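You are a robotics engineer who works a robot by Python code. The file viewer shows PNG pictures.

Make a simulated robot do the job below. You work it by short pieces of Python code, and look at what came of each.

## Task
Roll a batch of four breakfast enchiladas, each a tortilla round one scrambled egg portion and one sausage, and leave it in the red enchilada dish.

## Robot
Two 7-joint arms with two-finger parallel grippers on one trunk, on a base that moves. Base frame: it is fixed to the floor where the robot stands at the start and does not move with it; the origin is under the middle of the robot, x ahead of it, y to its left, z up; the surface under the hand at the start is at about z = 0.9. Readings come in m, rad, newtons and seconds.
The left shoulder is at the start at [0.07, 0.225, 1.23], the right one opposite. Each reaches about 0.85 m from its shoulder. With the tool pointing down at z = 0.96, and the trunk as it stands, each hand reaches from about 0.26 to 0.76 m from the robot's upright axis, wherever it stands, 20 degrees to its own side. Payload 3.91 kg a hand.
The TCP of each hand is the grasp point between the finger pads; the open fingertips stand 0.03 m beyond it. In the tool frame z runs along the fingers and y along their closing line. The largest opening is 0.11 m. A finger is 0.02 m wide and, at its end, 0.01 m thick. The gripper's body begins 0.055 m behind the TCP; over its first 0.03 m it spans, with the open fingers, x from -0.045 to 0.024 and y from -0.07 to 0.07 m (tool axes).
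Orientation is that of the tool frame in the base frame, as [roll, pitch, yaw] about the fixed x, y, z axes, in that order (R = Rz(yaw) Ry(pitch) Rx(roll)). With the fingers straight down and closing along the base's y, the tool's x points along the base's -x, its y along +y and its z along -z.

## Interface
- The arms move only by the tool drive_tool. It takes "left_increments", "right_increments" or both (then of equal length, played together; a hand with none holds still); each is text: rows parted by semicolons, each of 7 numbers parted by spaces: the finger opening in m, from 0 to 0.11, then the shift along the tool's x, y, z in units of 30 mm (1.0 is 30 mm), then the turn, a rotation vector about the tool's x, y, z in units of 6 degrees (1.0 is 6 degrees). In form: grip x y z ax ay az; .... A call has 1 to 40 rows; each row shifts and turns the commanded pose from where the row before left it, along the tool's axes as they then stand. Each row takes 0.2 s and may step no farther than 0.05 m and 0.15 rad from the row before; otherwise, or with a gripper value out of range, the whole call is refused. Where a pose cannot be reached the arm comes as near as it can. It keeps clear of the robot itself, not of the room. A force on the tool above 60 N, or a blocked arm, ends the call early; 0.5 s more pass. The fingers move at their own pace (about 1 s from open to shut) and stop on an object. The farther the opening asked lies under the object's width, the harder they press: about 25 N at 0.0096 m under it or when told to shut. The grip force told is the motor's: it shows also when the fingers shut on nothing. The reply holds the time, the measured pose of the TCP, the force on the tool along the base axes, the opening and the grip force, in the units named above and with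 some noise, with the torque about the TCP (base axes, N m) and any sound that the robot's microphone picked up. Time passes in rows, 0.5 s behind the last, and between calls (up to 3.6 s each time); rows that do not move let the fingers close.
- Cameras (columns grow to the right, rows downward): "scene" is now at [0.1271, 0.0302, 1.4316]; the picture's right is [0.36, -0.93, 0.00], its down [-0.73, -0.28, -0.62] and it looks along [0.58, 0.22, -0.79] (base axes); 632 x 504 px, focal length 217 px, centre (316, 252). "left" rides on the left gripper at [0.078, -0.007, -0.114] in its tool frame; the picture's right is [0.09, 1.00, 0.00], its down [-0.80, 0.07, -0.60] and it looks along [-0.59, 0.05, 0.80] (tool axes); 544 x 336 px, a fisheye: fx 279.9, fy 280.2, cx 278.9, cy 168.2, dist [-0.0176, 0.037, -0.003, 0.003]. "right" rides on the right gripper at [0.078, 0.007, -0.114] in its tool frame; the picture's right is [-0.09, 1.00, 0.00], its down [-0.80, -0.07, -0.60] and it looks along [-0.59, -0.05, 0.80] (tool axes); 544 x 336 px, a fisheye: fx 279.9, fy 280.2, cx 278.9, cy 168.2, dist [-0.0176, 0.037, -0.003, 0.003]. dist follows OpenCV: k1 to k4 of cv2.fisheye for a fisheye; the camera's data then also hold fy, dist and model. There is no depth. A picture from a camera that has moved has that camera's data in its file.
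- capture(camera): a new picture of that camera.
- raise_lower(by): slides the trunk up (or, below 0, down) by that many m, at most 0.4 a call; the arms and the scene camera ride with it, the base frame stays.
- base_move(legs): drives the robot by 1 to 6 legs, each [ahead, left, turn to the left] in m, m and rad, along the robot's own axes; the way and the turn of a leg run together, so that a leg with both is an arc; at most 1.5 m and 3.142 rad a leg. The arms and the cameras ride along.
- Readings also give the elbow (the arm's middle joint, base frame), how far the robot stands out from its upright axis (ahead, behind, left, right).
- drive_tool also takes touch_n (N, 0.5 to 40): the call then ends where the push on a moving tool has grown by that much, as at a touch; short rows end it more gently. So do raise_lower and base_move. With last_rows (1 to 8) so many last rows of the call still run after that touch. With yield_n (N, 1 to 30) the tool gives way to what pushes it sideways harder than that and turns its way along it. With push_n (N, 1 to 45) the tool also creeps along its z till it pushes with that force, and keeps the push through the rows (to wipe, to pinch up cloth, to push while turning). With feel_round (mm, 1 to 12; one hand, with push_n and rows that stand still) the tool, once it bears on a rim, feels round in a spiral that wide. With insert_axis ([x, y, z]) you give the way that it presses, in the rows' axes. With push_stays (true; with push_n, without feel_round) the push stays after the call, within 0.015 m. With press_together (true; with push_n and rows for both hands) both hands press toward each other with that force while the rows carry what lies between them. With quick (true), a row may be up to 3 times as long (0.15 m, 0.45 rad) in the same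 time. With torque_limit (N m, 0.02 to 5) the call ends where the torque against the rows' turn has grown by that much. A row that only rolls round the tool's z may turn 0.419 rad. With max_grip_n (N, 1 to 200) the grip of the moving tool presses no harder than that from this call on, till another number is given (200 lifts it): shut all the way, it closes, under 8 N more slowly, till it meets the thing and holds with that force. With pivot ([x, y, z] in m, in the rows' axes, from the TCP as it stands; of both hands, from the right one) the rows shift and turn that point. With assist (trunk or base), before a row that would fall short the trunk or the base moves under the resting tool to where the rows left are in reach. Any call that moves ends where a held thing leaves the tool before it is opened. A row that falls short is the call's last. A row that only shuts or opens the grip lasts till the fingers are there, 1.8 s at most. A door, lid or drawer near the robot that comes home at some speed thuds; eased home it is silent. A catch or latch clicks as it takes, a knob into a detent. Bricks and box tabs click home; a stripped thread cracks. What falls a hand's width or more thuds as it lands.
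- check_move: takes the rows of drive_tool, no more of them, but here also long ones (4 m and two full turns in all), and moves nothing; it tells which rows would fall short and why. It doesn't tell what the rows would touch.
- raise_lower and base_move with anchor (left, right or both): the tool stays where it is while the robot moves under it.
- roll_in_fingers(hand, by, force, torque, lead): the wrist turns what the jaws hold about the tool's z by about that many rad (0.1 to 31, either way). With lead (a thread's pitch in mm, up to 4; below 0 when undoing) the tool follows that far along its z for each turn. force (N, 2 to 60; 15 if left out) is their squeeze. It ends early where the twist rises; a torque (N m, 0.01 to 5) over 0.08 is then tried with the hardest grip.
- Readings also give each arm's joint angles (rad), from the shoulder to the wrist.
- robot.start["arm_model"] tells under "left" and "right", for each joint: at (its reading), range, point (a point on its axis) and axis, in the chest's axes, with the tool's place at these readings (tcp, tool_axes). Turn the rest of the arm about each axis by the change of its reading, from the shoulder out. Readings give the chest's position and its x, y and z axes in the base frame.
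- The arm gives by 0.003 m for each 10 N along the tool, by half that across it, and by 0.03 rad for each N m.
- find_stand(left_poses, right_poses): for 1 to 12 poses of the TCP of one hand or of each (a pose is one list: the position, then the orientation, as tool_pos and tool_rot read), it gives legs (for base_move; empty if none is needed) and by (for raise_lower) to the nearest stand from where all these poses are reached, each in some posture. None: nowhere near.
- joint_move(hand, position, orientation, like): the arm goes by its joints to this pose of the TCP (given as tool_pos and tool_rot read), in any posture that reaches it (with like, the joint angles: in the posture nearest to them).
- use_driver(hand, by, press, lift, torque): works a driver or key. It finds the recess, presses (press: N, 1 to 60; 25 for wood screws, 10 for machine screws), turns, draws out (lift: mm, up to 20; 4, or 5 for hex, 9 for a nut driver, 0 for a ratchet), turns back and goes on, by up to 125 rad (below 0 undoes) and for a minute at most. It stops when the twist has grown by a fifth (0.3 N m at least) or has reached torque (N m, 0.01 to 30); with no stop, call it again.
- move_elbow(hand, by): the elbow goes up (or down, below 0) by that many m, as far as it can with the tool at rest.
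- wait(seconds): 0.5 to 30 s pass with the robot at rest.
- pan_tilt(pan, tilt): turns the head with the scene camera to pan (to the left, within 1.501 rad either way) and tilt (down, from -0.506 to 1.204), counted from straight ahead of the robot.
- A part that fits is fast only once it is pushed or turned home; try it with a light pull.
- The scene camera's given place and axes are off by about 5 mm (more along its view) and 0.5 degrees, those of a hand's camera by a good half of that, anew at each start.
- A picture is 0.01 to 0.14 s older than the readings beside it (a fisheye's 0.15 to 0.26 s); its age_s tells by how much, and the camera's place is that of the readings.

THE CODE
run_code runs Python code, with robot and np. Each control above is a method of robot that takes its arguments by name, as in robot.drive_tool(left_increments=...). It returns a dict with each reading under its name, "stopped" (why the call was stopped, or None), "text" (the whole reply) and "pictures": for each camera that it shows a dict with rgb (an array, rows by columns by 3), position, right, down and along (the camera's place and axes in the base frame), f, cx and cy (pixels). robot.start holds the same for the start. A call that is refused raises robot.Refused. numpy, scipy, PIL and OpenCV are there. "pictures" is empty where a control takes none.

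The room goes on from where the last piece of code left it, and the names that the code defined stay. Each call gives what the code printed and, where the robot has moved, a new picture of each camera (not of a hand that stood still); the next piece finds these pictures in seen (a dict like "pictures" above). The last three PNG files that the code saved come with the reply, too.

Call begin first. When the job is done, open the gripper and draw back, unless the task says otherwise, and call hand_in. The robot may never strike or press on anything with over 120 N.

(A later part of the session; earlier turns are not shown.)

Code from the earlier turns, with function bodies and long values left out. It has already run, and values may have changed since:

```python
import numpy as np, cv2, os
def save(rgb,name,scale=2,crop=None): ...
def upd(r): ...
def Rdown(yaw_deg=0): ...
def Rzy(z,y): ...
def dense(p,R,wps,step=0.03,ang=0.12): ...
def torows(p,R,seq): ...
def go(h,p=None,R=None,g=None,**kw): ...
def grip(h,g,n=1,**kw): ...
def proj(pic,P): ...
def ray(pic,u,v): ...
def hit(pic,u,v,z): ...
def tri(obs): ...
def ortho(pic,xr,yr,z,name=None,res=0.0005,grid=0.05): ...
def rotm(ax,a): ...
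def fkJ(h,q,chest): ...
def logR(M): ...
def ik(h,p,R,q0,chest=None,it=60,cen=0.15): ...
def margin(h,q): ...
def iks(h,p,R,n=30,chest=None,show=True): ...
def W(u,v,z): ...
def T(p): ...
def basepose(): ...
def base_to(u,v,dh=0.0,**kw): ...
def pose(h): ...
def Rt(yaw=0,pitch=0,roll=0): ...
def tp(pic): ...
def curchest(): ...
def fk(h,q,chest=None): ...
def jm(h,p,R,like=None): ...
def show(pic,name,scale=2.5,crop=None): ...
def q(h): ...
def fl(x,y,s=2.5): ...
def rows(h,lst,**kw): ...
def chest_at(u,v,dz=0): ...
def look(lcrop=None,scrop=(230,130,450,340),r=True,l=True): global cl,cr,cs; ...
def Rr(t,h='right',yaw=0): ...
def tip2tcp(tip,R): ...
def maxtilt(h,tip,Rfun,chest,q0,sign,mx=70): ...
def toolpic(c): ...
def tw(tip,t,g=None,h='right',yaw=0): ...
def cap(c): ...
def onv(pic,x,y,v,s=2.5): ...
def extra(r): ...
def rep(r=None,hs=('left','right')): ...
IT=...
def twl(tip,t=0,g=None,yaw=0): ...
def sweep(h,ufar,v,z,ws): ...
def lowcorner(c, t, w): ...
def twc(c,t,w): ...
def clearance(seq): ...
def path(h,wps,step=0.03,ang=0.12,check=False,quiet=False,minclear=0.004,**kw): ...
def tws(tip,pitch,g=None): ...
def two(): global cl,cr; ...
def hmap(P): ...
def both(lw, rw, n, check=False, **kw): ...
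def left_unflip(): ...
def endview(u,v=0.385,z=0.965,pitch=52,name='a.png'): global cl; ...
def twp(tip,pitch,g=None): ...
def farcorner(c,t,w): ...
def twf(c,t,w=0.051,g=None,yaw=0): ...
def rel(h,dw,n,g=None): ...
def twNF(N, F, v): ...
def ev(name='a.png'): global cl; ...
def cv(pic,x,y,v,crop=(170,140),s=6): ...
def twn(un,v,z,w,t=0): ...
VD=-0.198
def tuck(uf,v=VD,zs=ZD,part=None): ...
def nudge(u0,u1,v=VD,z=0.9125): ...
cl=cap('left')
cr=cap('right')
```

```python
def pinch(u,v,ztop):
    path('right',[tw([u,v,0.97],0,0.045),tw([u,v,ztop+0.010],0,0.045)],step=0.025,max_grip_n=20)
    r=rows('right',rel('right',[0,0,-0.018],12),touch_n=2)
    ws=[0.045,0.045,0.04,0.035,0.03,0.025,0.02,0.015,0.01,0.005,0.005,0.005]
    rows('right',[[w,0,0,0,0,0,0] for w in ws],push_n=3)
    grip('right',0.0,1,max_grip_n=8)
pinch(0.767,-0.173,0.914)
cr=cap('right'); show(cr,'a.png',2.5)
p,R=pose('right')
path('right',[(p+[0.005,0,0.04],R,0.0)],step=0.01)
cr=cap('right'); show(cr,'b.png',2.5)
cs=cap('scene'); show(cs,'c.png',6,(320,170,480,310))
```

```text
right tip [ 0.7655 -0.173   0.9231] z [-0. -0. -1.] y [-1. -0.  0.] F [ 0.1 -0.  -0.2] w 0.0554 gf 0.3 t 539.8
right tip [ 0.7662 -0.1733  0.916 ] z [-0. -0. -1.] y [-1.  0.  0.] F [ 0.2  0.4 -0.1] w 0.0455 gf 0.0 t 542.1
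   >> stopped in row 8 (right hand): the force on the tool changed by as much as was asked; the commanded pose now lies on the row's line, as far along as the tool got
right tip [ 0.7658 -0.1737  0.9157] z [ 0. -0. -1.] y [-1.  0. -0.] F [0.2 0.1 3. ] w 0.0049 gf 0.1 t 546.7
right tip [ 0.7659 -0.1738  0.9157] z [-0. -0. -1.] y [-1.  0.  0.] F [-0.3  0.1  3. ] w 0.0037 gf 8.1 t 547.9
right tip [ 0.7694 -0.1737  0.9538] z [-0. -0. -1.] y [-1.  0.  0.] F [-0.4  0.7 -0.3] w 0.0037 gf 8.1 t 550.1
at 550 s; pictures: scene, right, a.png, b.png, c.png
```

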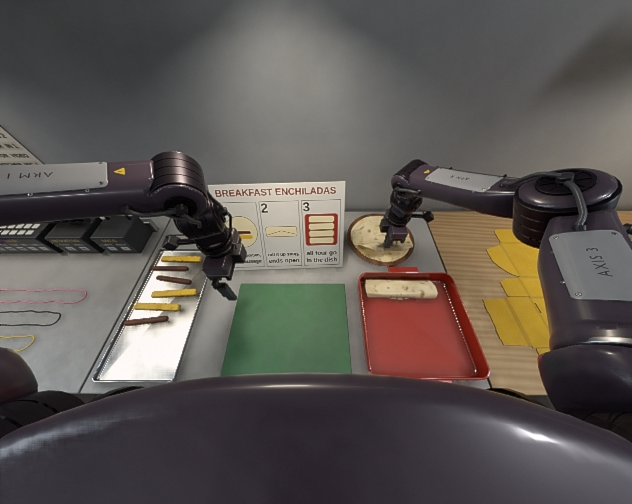

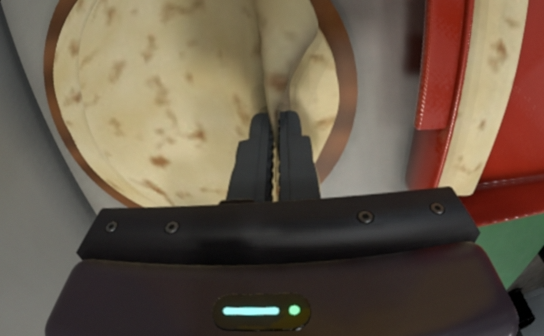

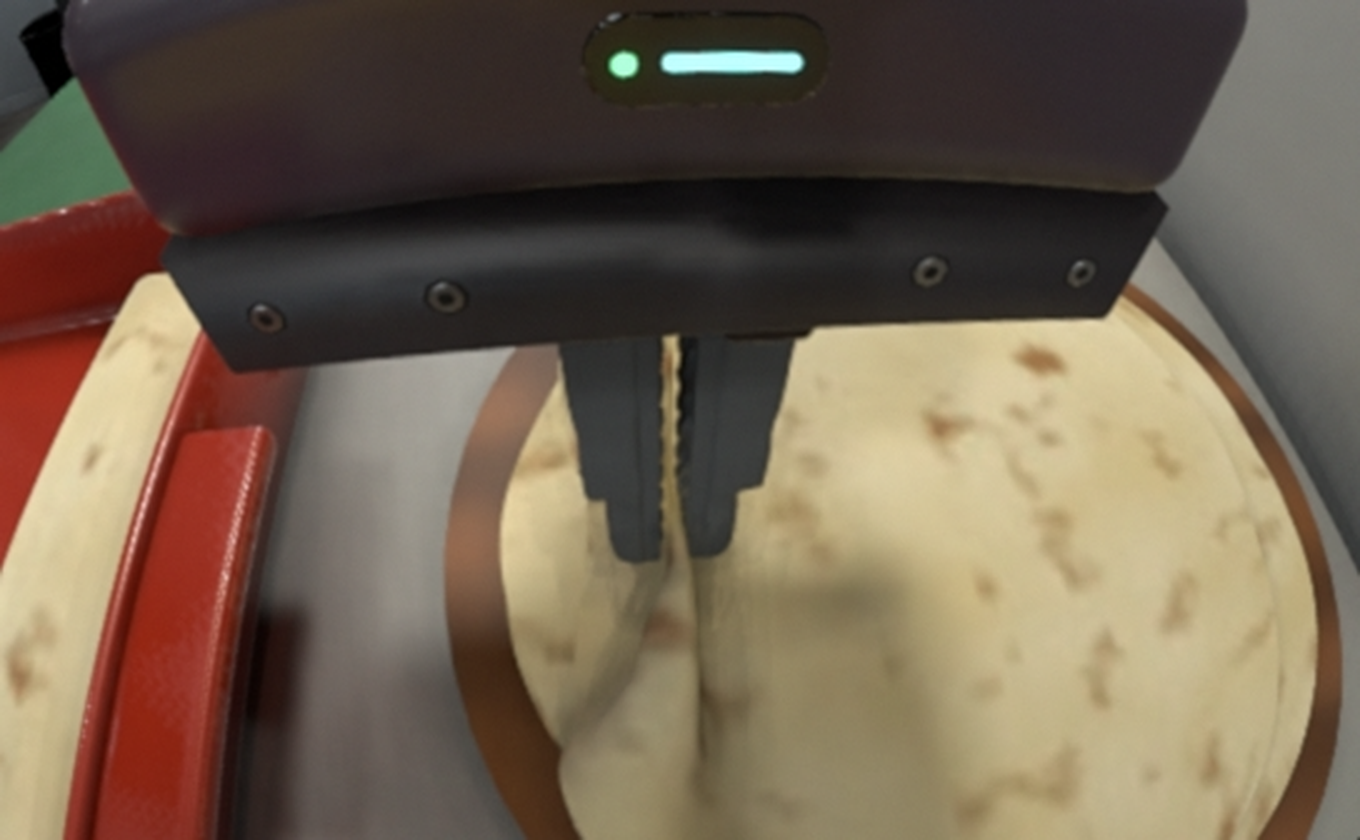

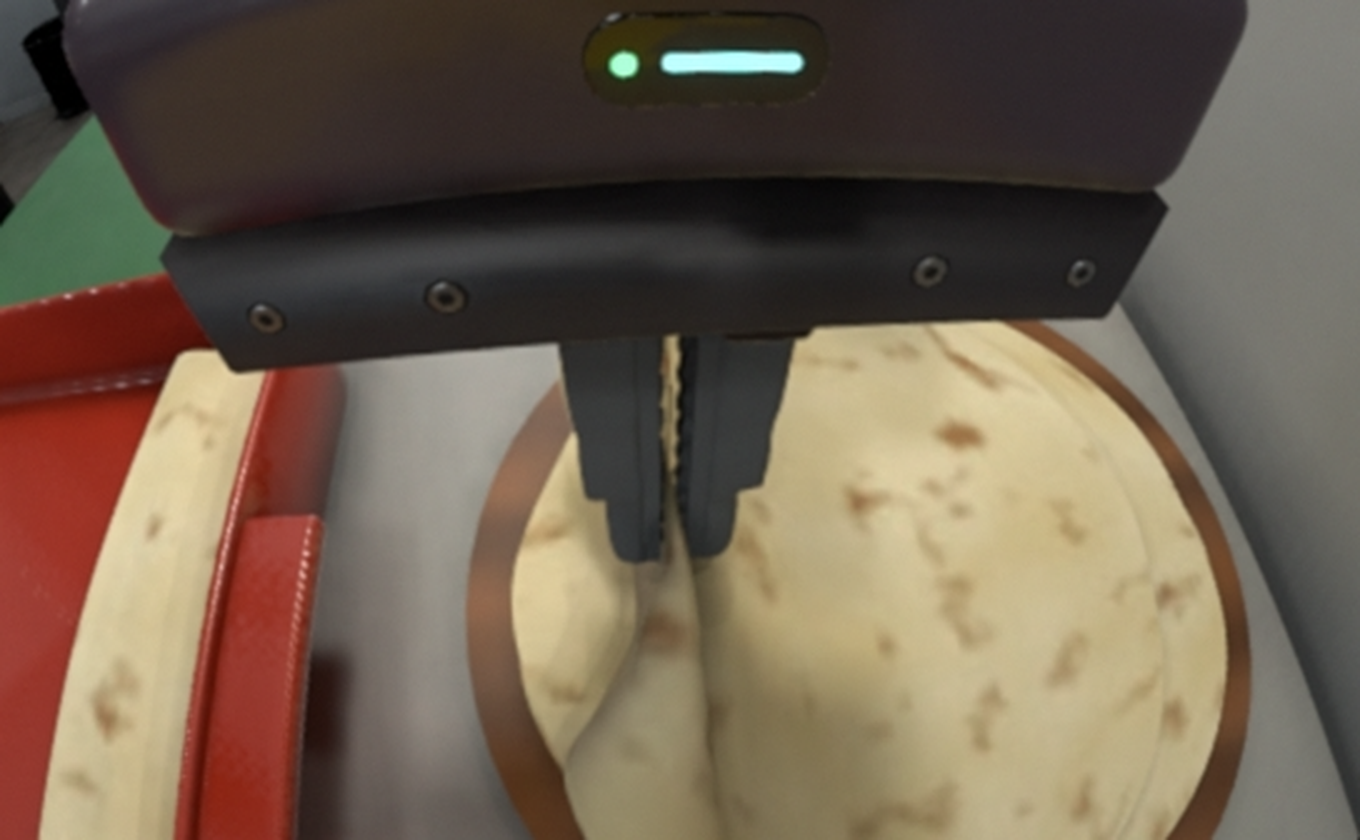

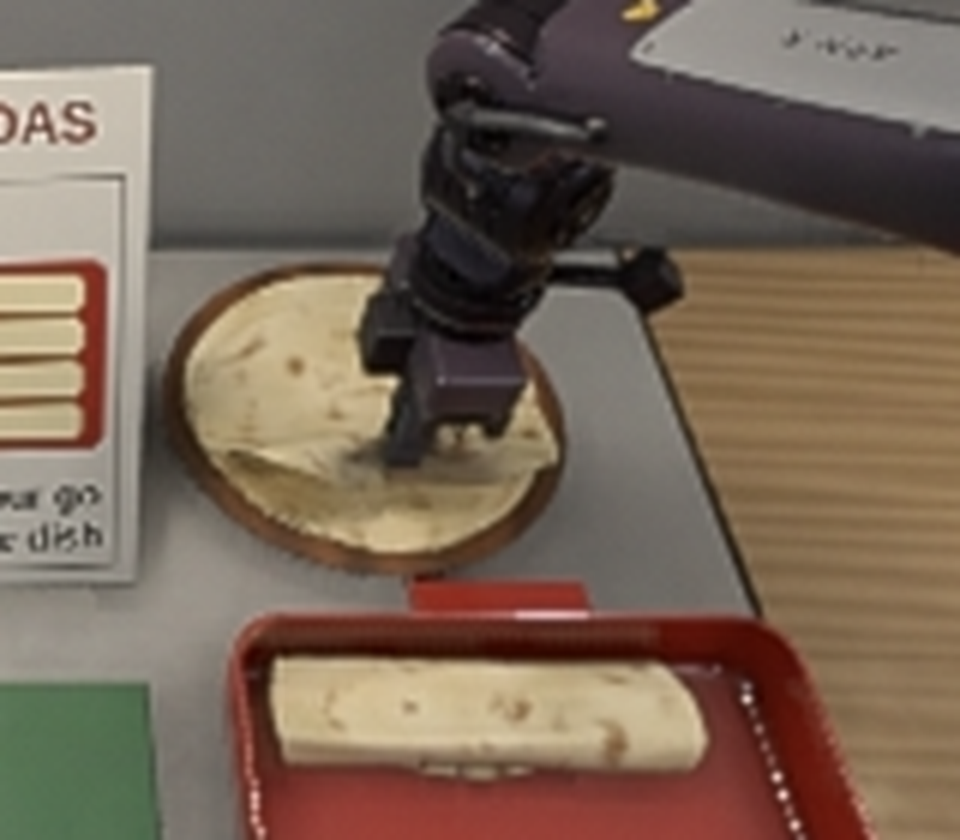

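```python
def carry():
    path('right',[tw([0.79,-0.173,1.03],0,0.0),tw([0.81,-0.173,1.12],0,0.0),tw([0.79,-0.173,1.185],0,0.0)],step=0.015)
    cs=cap('scene'); show(cs,'a.png',4,(280,100,520,340))
    path('right',[tw([0.68,-0.16,1.185],0,0.0),tw([0.56,-0.06,1.185],0,0.0)],step=0.02)
    base_to(-0.03,0.28)
    path('right',[tw([0.262,0.165,1.15],0,0.0),tw([0.262,0.165,1.06],0,0.0)],step=0.015)
carry()
path('left',[([0.33,0.50,1.03],Rt(-90,45),0.11)],step=0.04)
robot.wait(seconds=1)
cl=cap('left'); show(cl,'b.png',2.5); cr=cap('right'); show(cr,'c.png',2.5)
```

```text
right tip [ 0.7913 -0.1722  1.1867] z [-0.  0. -1.] y [-1.  0.  0.] F [ 0.6  0.3 -1.1] w 0.0037 gf 7.9 t 554.7
right tip [ 0.5586 -0.0622  1.1839] z [ 0.  0. -1.] y [-1.  0. -0.] F [ 0.5 -0.9 -0.4] w 0.0037 gf 7.6 t 559.5
base [-0.0265  0.278   0.008 ] None
right tip [0.2626 0.1646 1.0576] z [-0.  0. -1.] y [-1. -0.  0.] F [ 0.5  0.1 -0.8] w 0.0037 gf 8.5 t 565.7
left tip [0.3313 0.4785 1.0082] z [-0.   -0.71 -0.71] y [ 1. -0. -0.] F [ 0.  -0.4  0.5] w 0.1097 gf 0.0 t 568.3
at 571 s; pictures: scene, right, left, a.png, b.png, c.png
```

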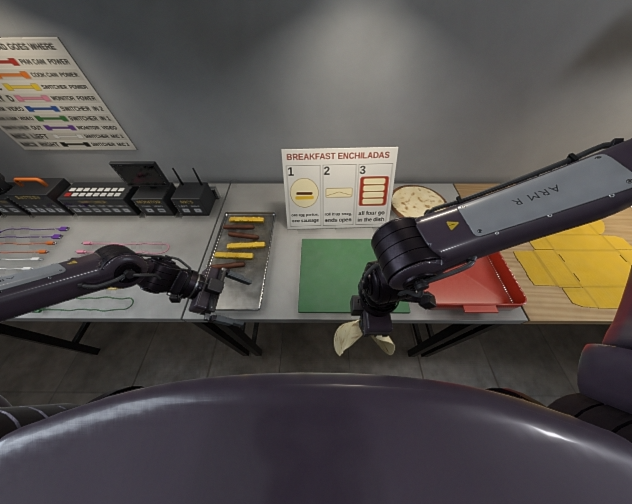

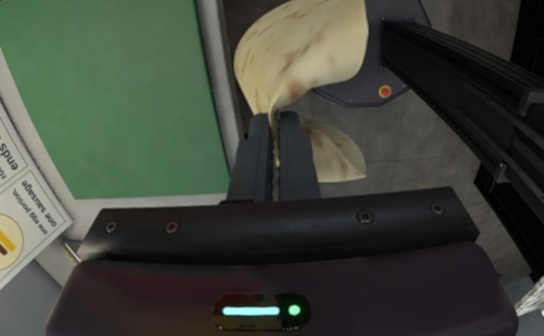

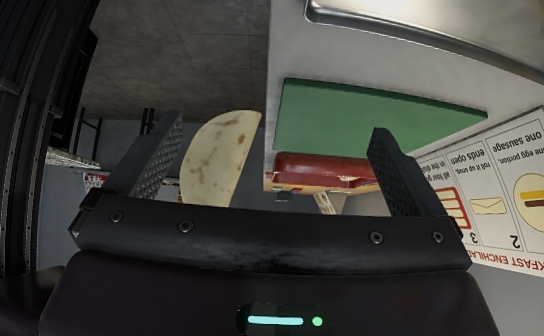

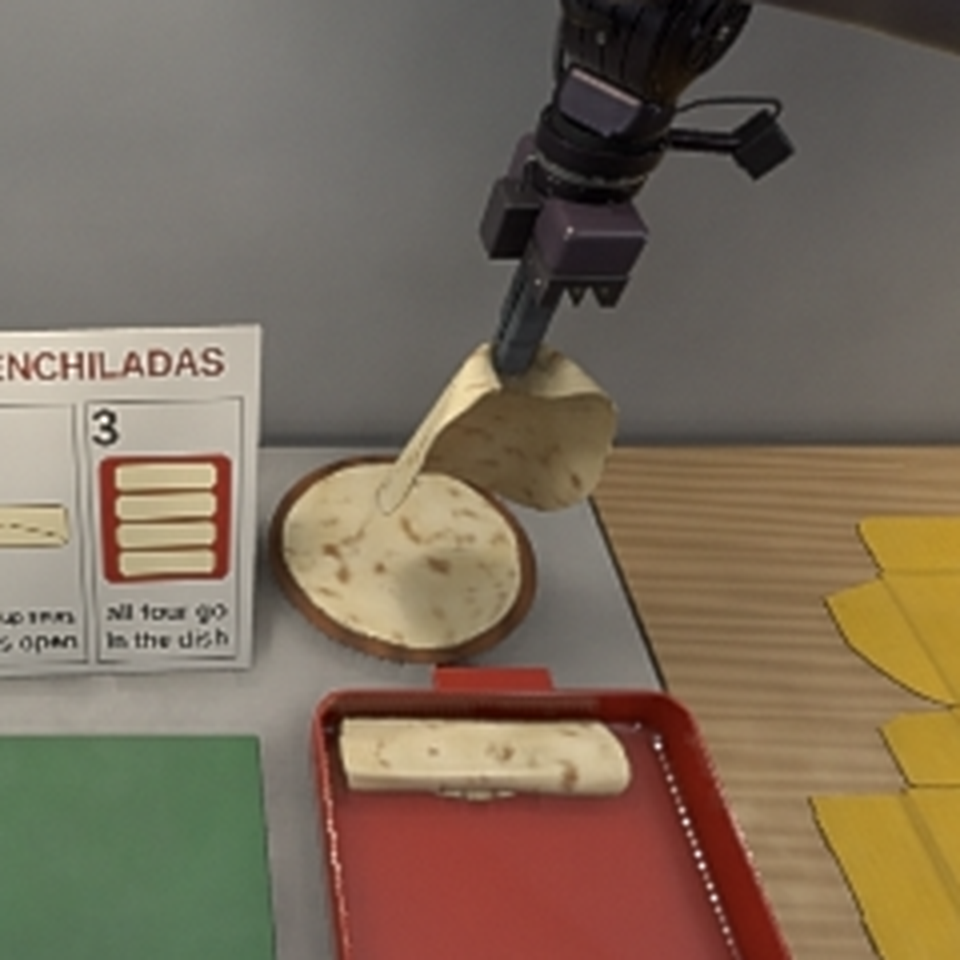

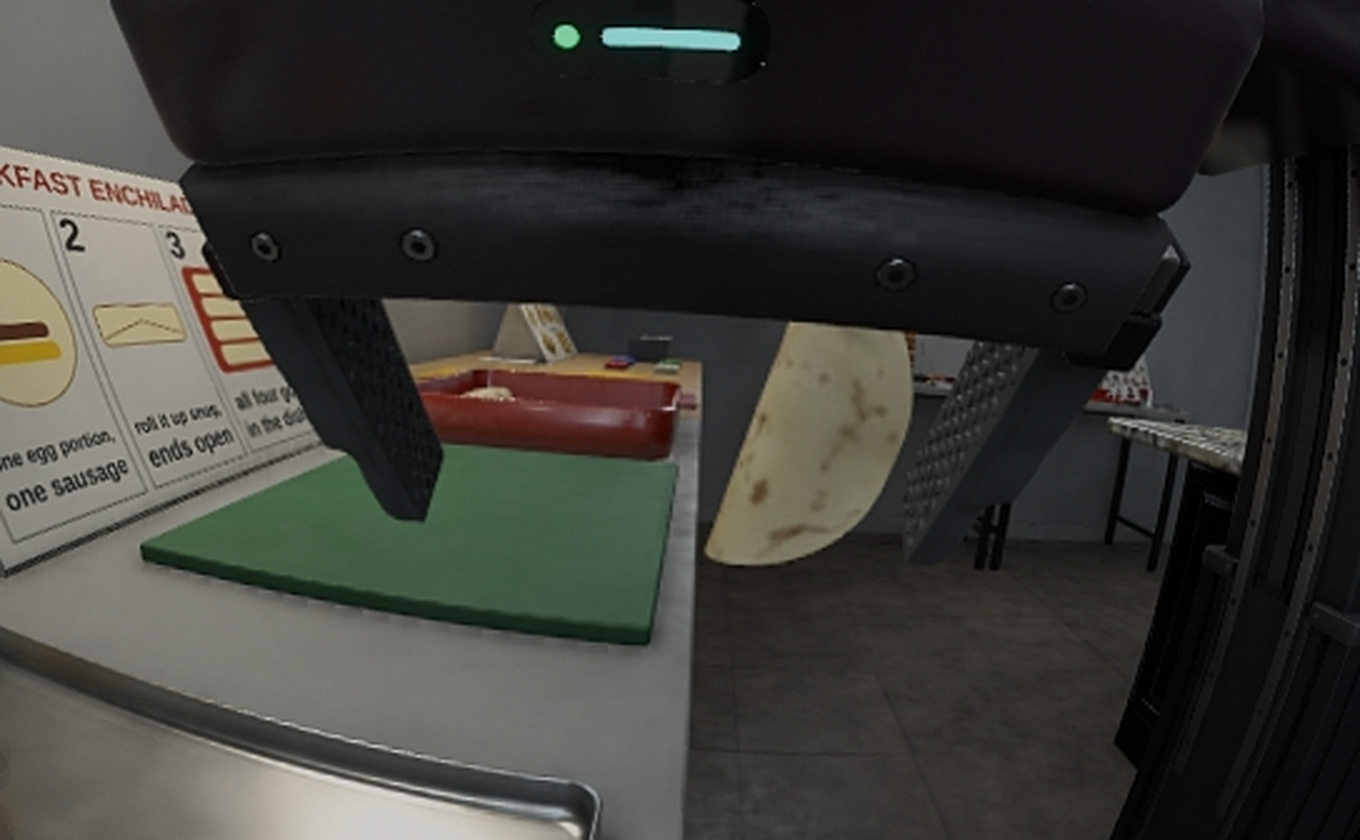

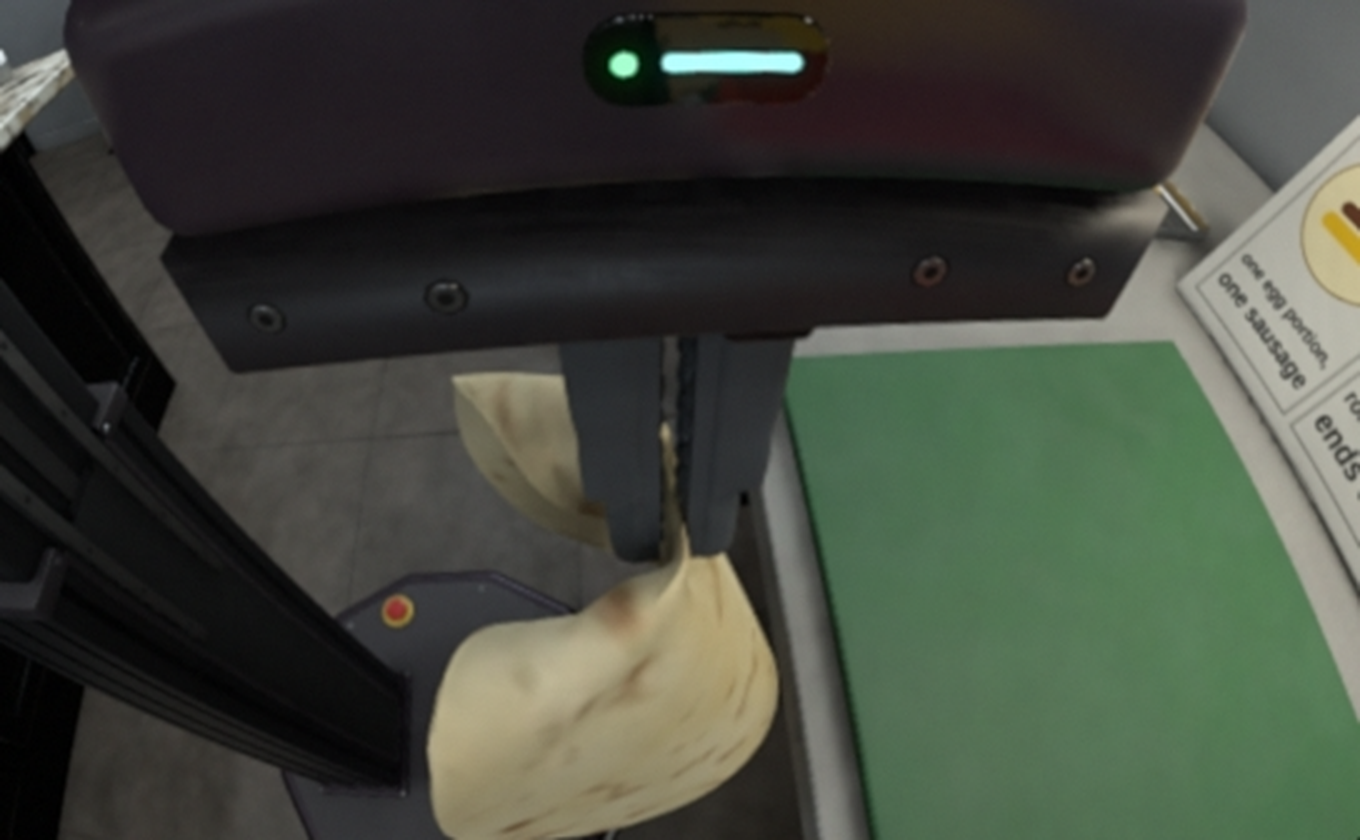

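```python
path('right',[tw([0.31,0.165,1.05],0,0.0),tw([0.36,0.165,1.035],0,0.0)],step=0.012)
cl=cap('left'); show(cl,'a.png',2.5)
path('right',[tw([0.42,0.165,0.99],10,0.0),tw([0.465,0.165,0.945],20,0.0),tw([0.485,0.165,0.935],25,0.0)],step=0.012)
robot.wait(seconds=0.5)
cl=cap('left'); show(cl,'b.png',2.5); cr=cap('right'); show(cr,'c.png',2.5)
```

```text
right tip [0.3589 0.1637 1.0368] z [-0.  0. -1.] y [-1. -0.  0.] F [ 0.1 -0.3 -0.3] w 0.0037 gf 8.4 t 577.3
right tip [0.4875 0.1657 0.9355] z [-0.42 -0.   -0.91] y [-0.91  0.    0.42] F [ 0.5 -0.6 -0.3] w 0.0037 gf 8.6 t 582.7
at 584 s; pictures: scene, right, a.png, b.png, c.png
```

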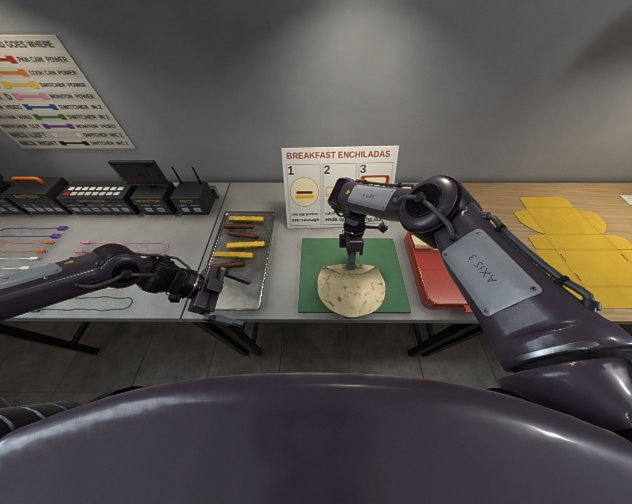

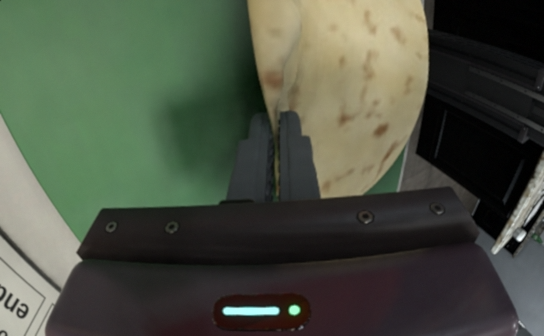

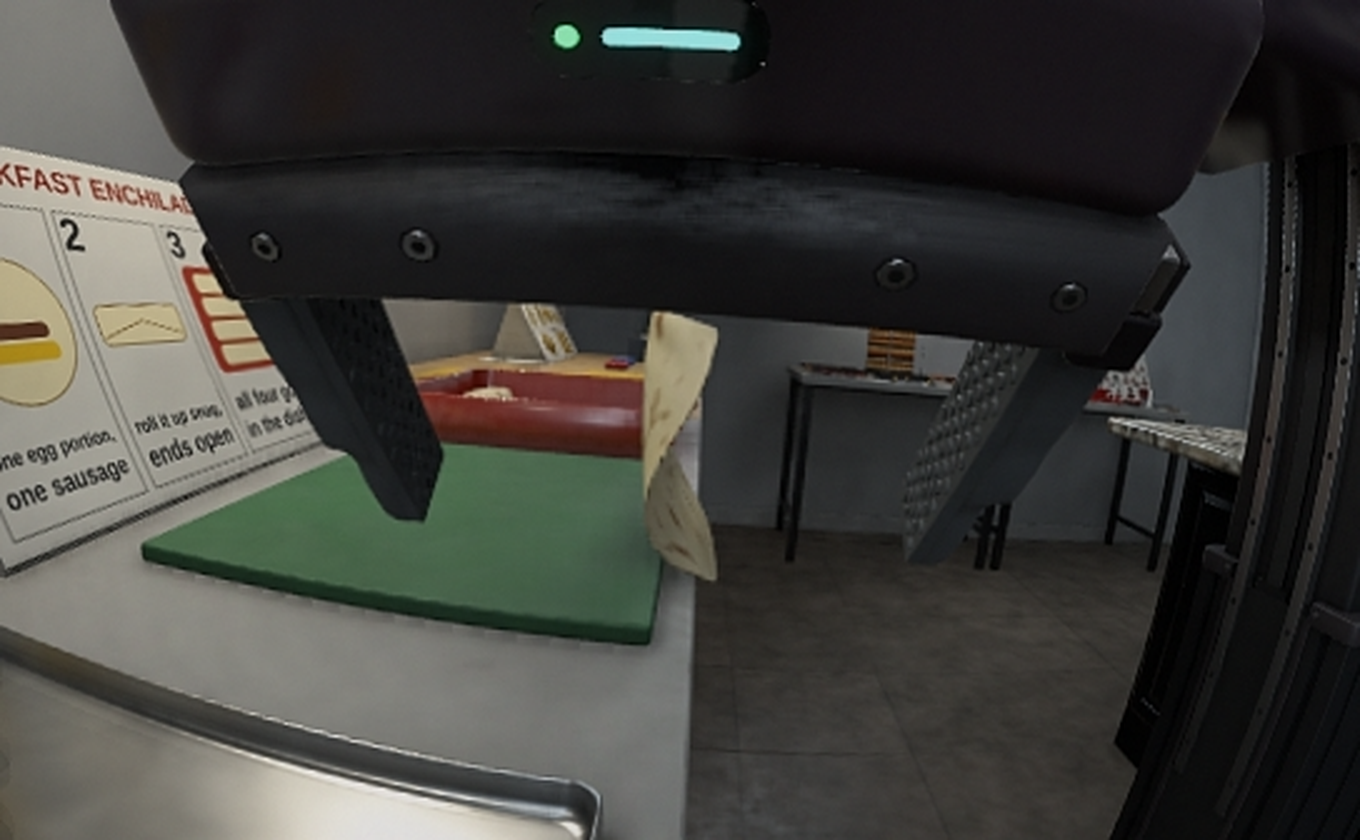

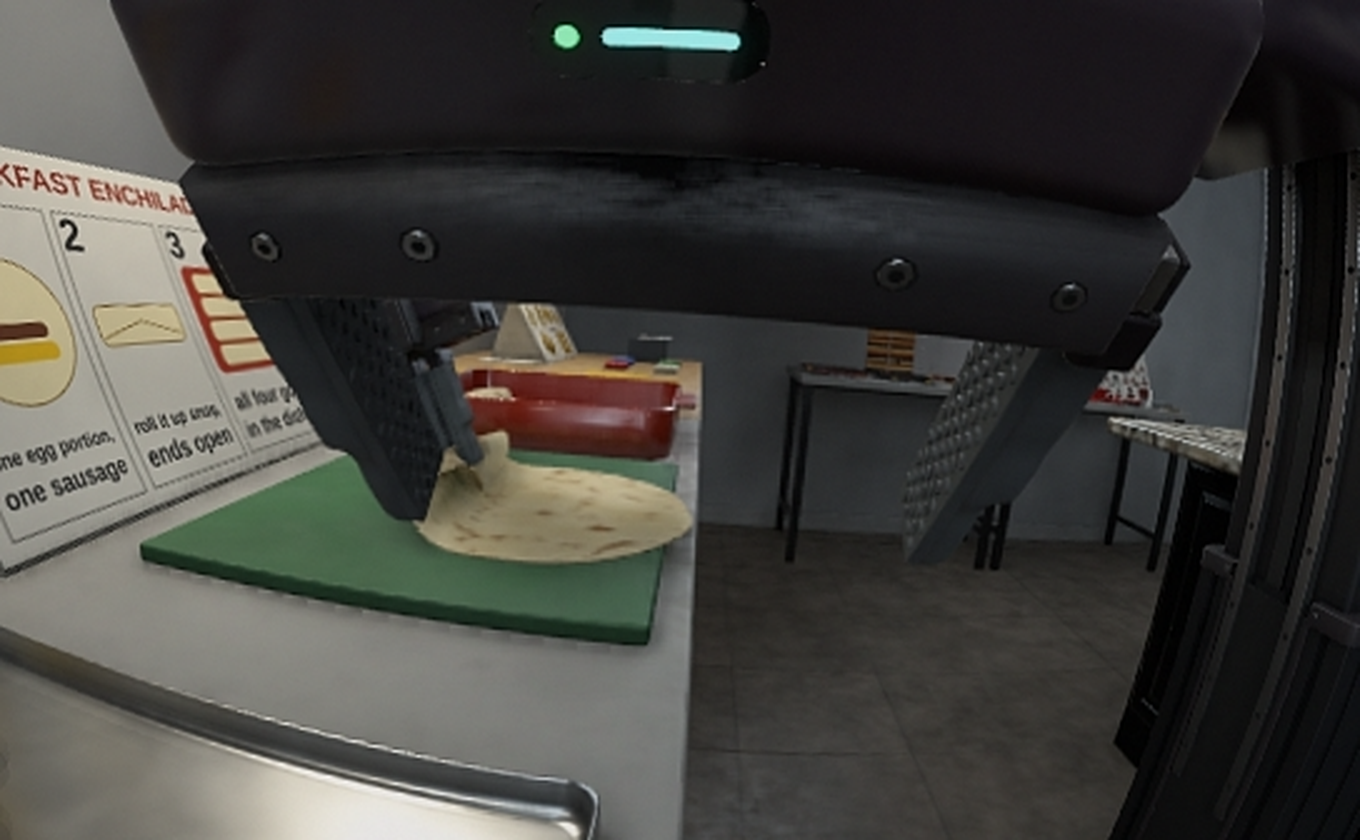

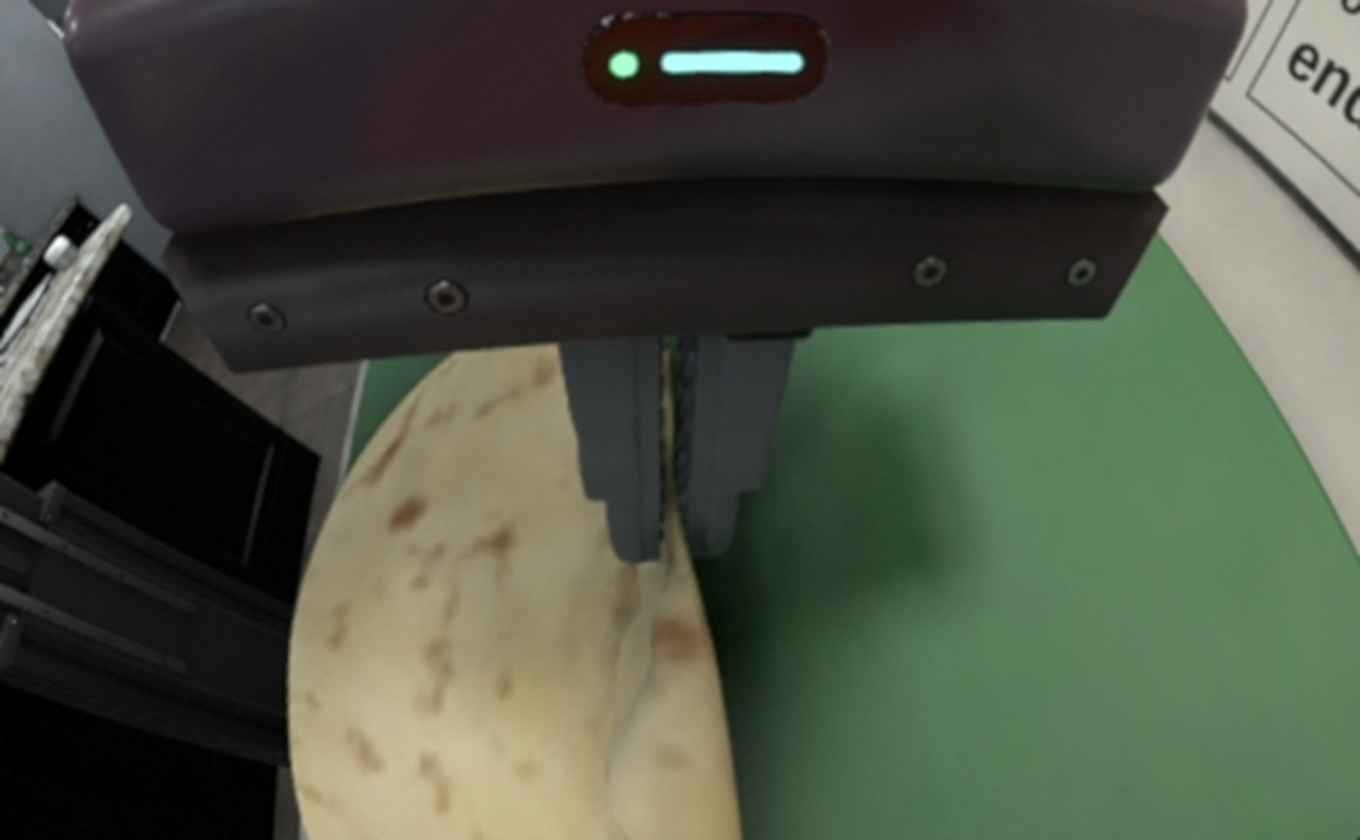

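```python
def release_hook():
    path('right',[tw([0.487,0.165,0.935],25,0.012),tw([0.489,0.165,0.936],25,0.025),tw([0.491,0.165,0.938],24,0.04),tw([0.495,0.165,0.945],20,0.055),tw([0.495,0.165,0.975],10,0.06),tw([0.44,0.165,1.03],0,0.11)],step=0.012,max_grip_n=20)
release_hook()
base_to(0.05,0.28)
path('right',[tw([0.43,0.13,1.04],0,0.11)],step=0.04)
endview(0.46,0.385,0.965,52,'a.png')
cr=cap('right'); ortho(cr,(0.30,0.56),(0.02,0.31),0.913,'c.png',res=0.0003,grid=0.01)
```

```text
right tip [0.4366 0.1643 1.0287] z [-0.  0. -1.] y [-1.  0.  0.] F [-1.1 -0.3 -0.2] w 0.1096 gf 0.0 t 587.4
base [0.0508 0.2799 0.001 ] None
right tip [0.4291 0.131  1.0405] z [-0.  0. -1.] y [-1.  0.  0.] F [-0.1 -0.2  0.2] w 0.1096 gf 0.1 t 590.3
left tip [0.4595 0.3608 0.947 ] z [-0.   -0.79 -0.62] y [ 1.  0. -0.] F [ 0.  -0.4  0.6] w 0.1097 gf 0.0 t 591.8
at 592 s; pictures: scene, right, left, a.png, c.png
```

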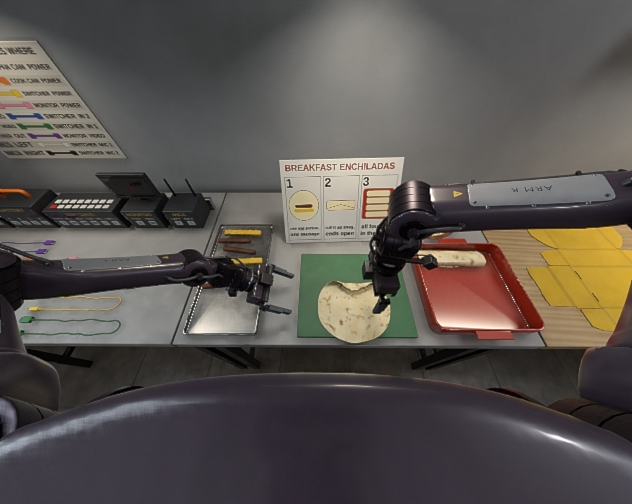

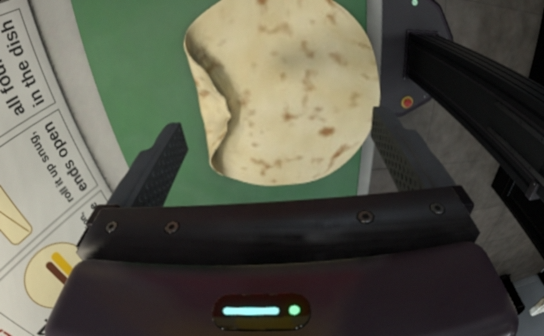

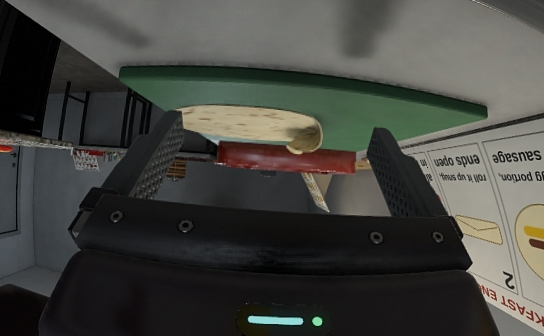

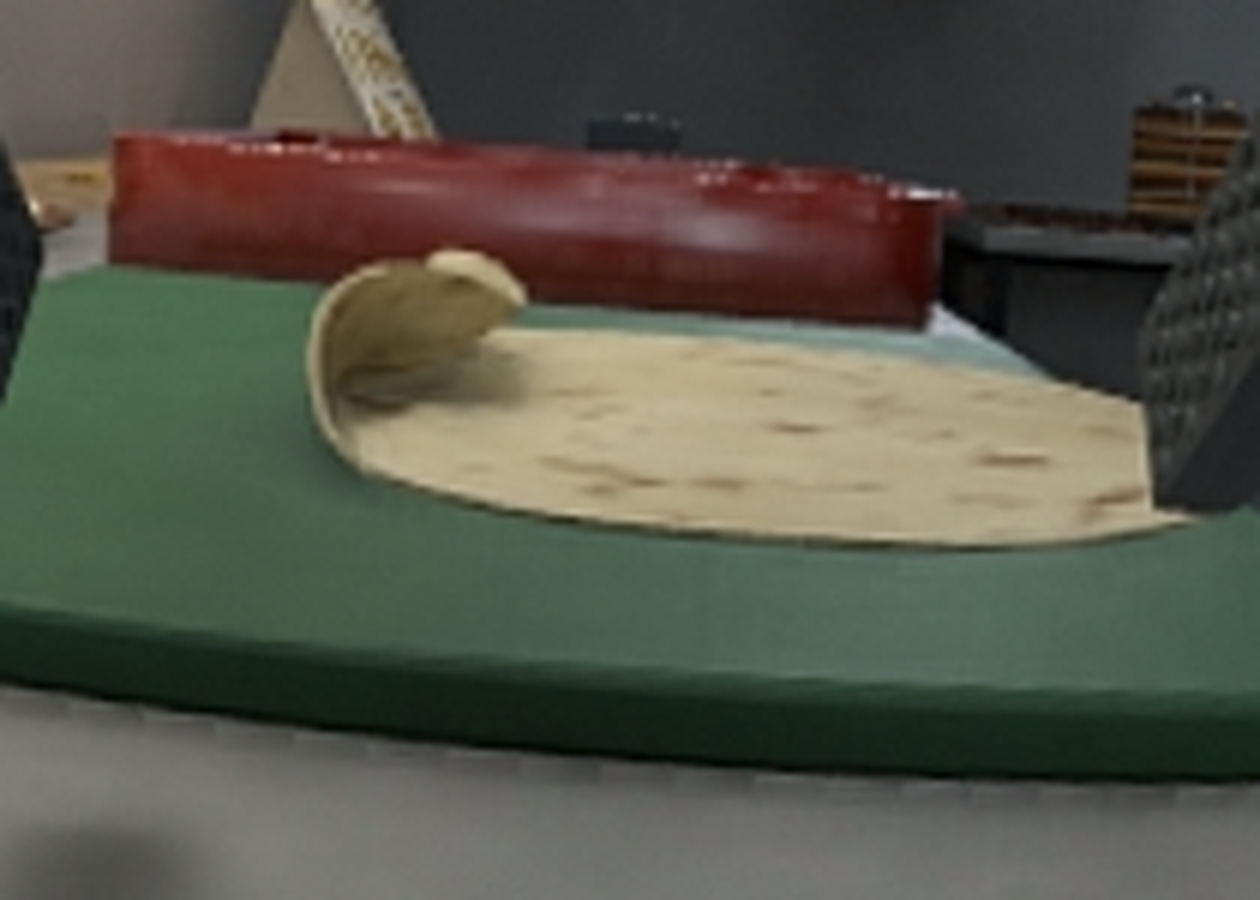

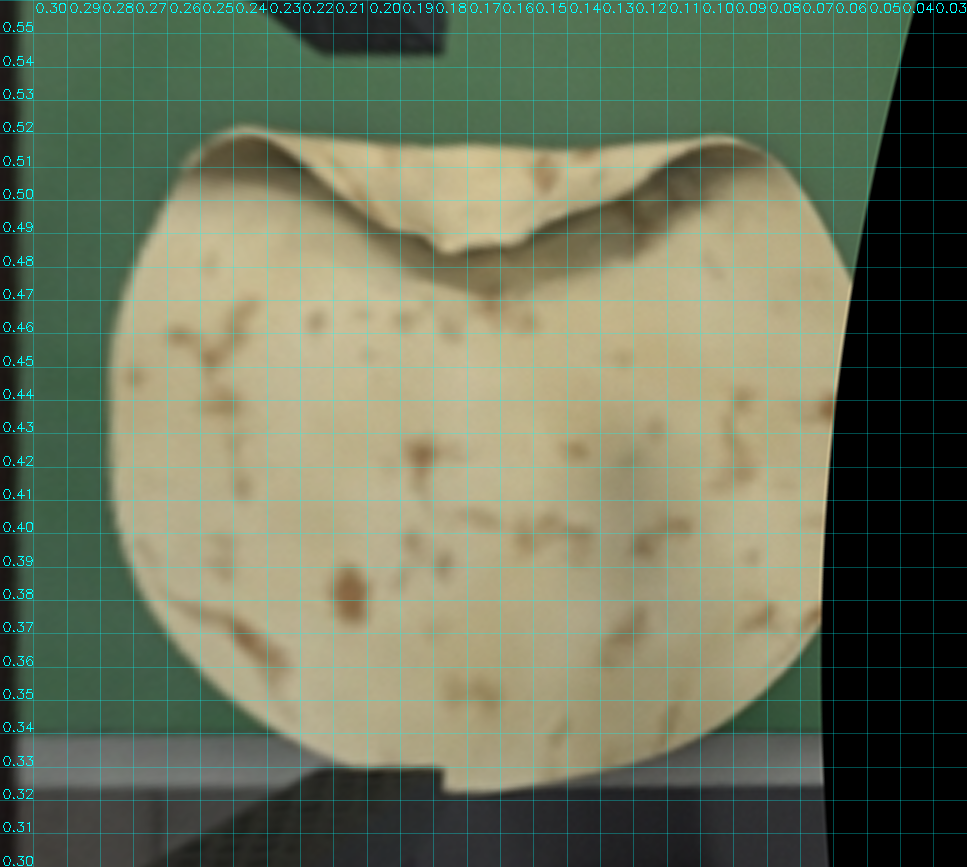

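```python
path('right',[tw([0.46,-0.02,1.06],0,0.11)],step=0.045)
path('left',[([0.47,0.40,1.05],Rt(-90,30),0.11),twl([0.55,0.57,1.03],0,0.11)],step=0.04)
robot.wait(seconds=0.5)
cl=cap('left'); ortho(cl,(0.46,0.78),(0.45,0.70),0.914,'a.png',res=0.0003,grid=0.01); show(cl,'b.png',2)
print(IT)
```

```text
right tip [ 0.4579 -0.0196  1.0616] z [ 0.01 -0.   -1.  ] y [-1.    0.   -0.01] F [0.1 0.4 0.6] w 0.1096 gf 0.0 t 594.0
left tip [0.5518 0.5709 1.0271] z [ 0. -0. -1.] y [1. 0. 0.] F [0.1 0.4 0. ] w 0.1097 gf 0.1 t 596.9
{'S1': (0.385, 0.54, 0.0), 'E1': (0.458, 0.551, 0.066), 'S2': (0.5145, 0.6125, -0.1), 'E2': (0.5595, 0.596, 0.06), 'E3': (0.606, 0.557, -0.05), 'S3': (0.658, 0.579, 0.137), 'S4': (0.704, 0.607, 0.0), 'E4': (0.745, 0.58, 0.025)}
at 597 s; pictures: scene, right, left, a.png, b.png
```

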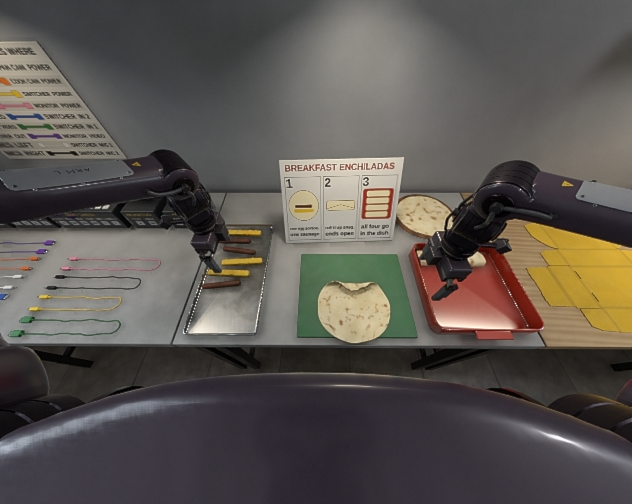

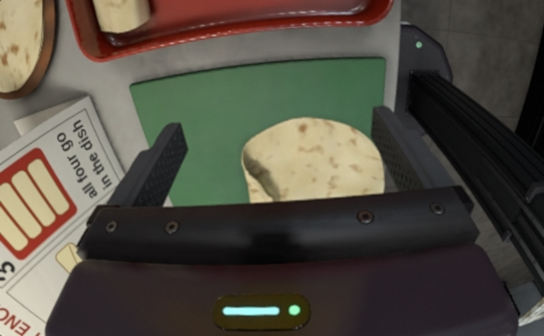

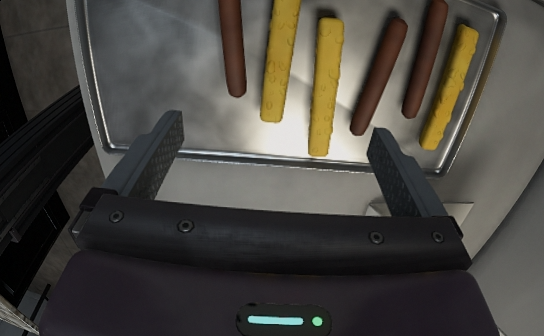

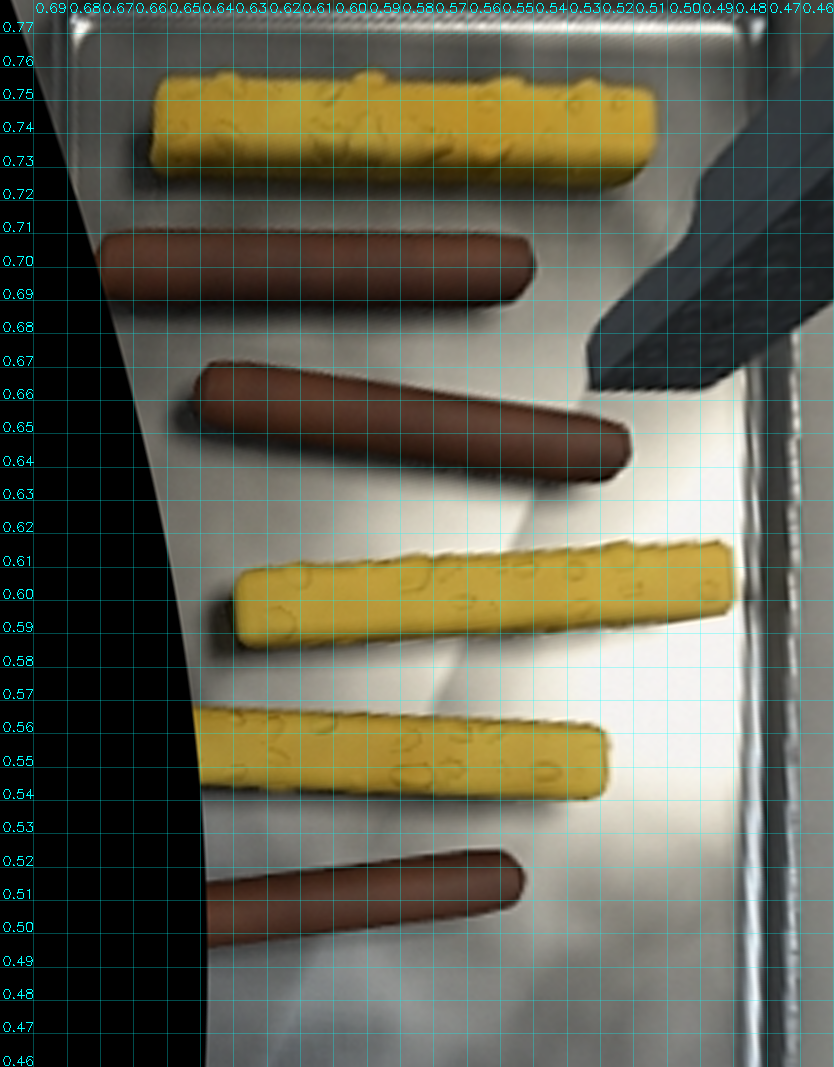

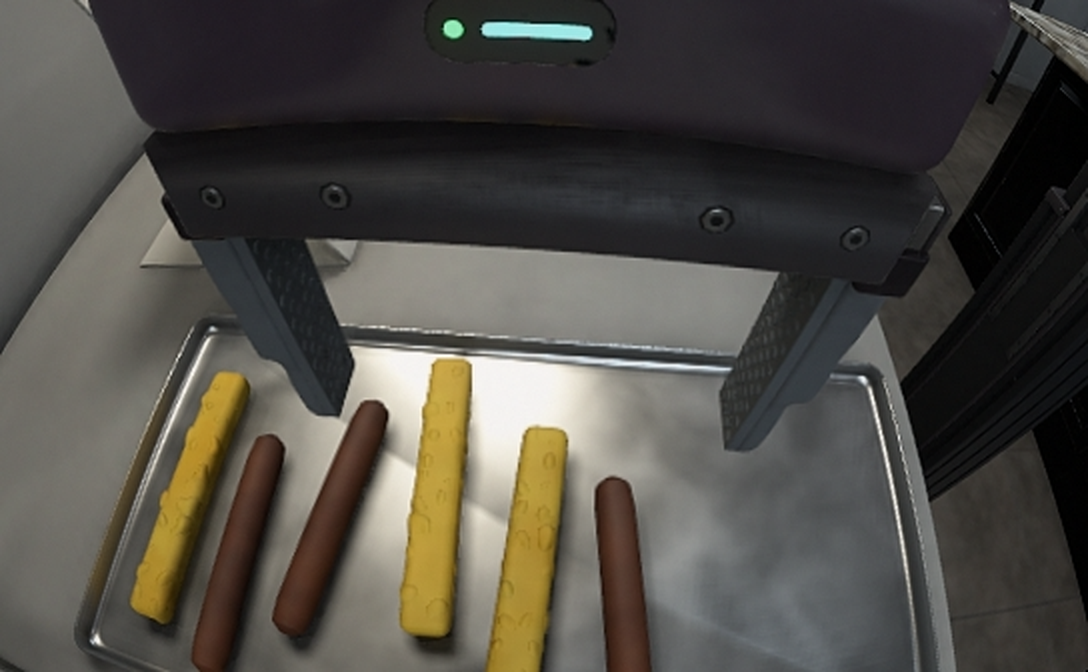

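```python
IT={'S2':(0.5088,0.608,-0.117),'E2':(0.554,0.592,0.04),'E3':(0.602,0.554,-0.06),'S3':(0.6535,0.576,0.15),'S4':(0.699,0.605,0.0),'E4':(0.7405,0.579,0.02)}
def pick(n,w,du=0.0):
    u,v,s=IT[n]; yaw=-np.degrees(np.arctan(s)); u+=du
    path('left',[twl([u,v,0.99],0,w,yaw),twl([u,v,0.95],0,w,yaw)],step=0.03,max_grip_n=20)
    robot.wait(seconds=0.5)
    c=cap('left'); show(c,'a.png',2)
    path('left',[twl([u,v,0.9075],0,w,yaw)],step=0.006,touch_n=3)
    grip('left',0.005,1,max_grip_n=4.5)
    path('left',[twl([u,v,0.975],0,0.005,yaw)],step=0.015)
    c=cap('left'); show(c,'b.png',2)
pick('S2',0.038)
```

```text
left tip [0.5076 0.6088 0.9509] z [-0. -0. -1.] y [ 0.99  0.11 -0.  ] F [-0.7 -0.2  0.9] w 0.0652 gf 0.0 t 598.9
left tip [0.5107 0.6077 0.9209] z [-0.01 -0.   -1.  ] y [ 0.99  0.11 -0.01] F [0.2 0.5 1. ] w 0.0375 gf 0.0 t 601.7
   >> stopped in row 7 (left hand): the force on the tool changed by as much as was asked; the commanded pose now lies on the row's line, as far along as the tool got
left tip [0.5084 0.6088 0.9218] z [ 0.  0. -1.] y [0.99 0.11 0.  ] F [-0.1  0.2  1. ] w 0.0095 gf 5.4 t 604.0
left tip [0.5116 0.6081 0.934 ] z [ 0. -0. -1.] y [0.99 0.11 0.  ] F [-0.4 -0.  -0.2] w 0.0068 gf 0.1 t 604.9
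   >> stopped in row 3 (left hand): the held thing left the tool; the commanded pose is now the measured one
at 605 s; pictures: scene, left, a.png, b.png
```

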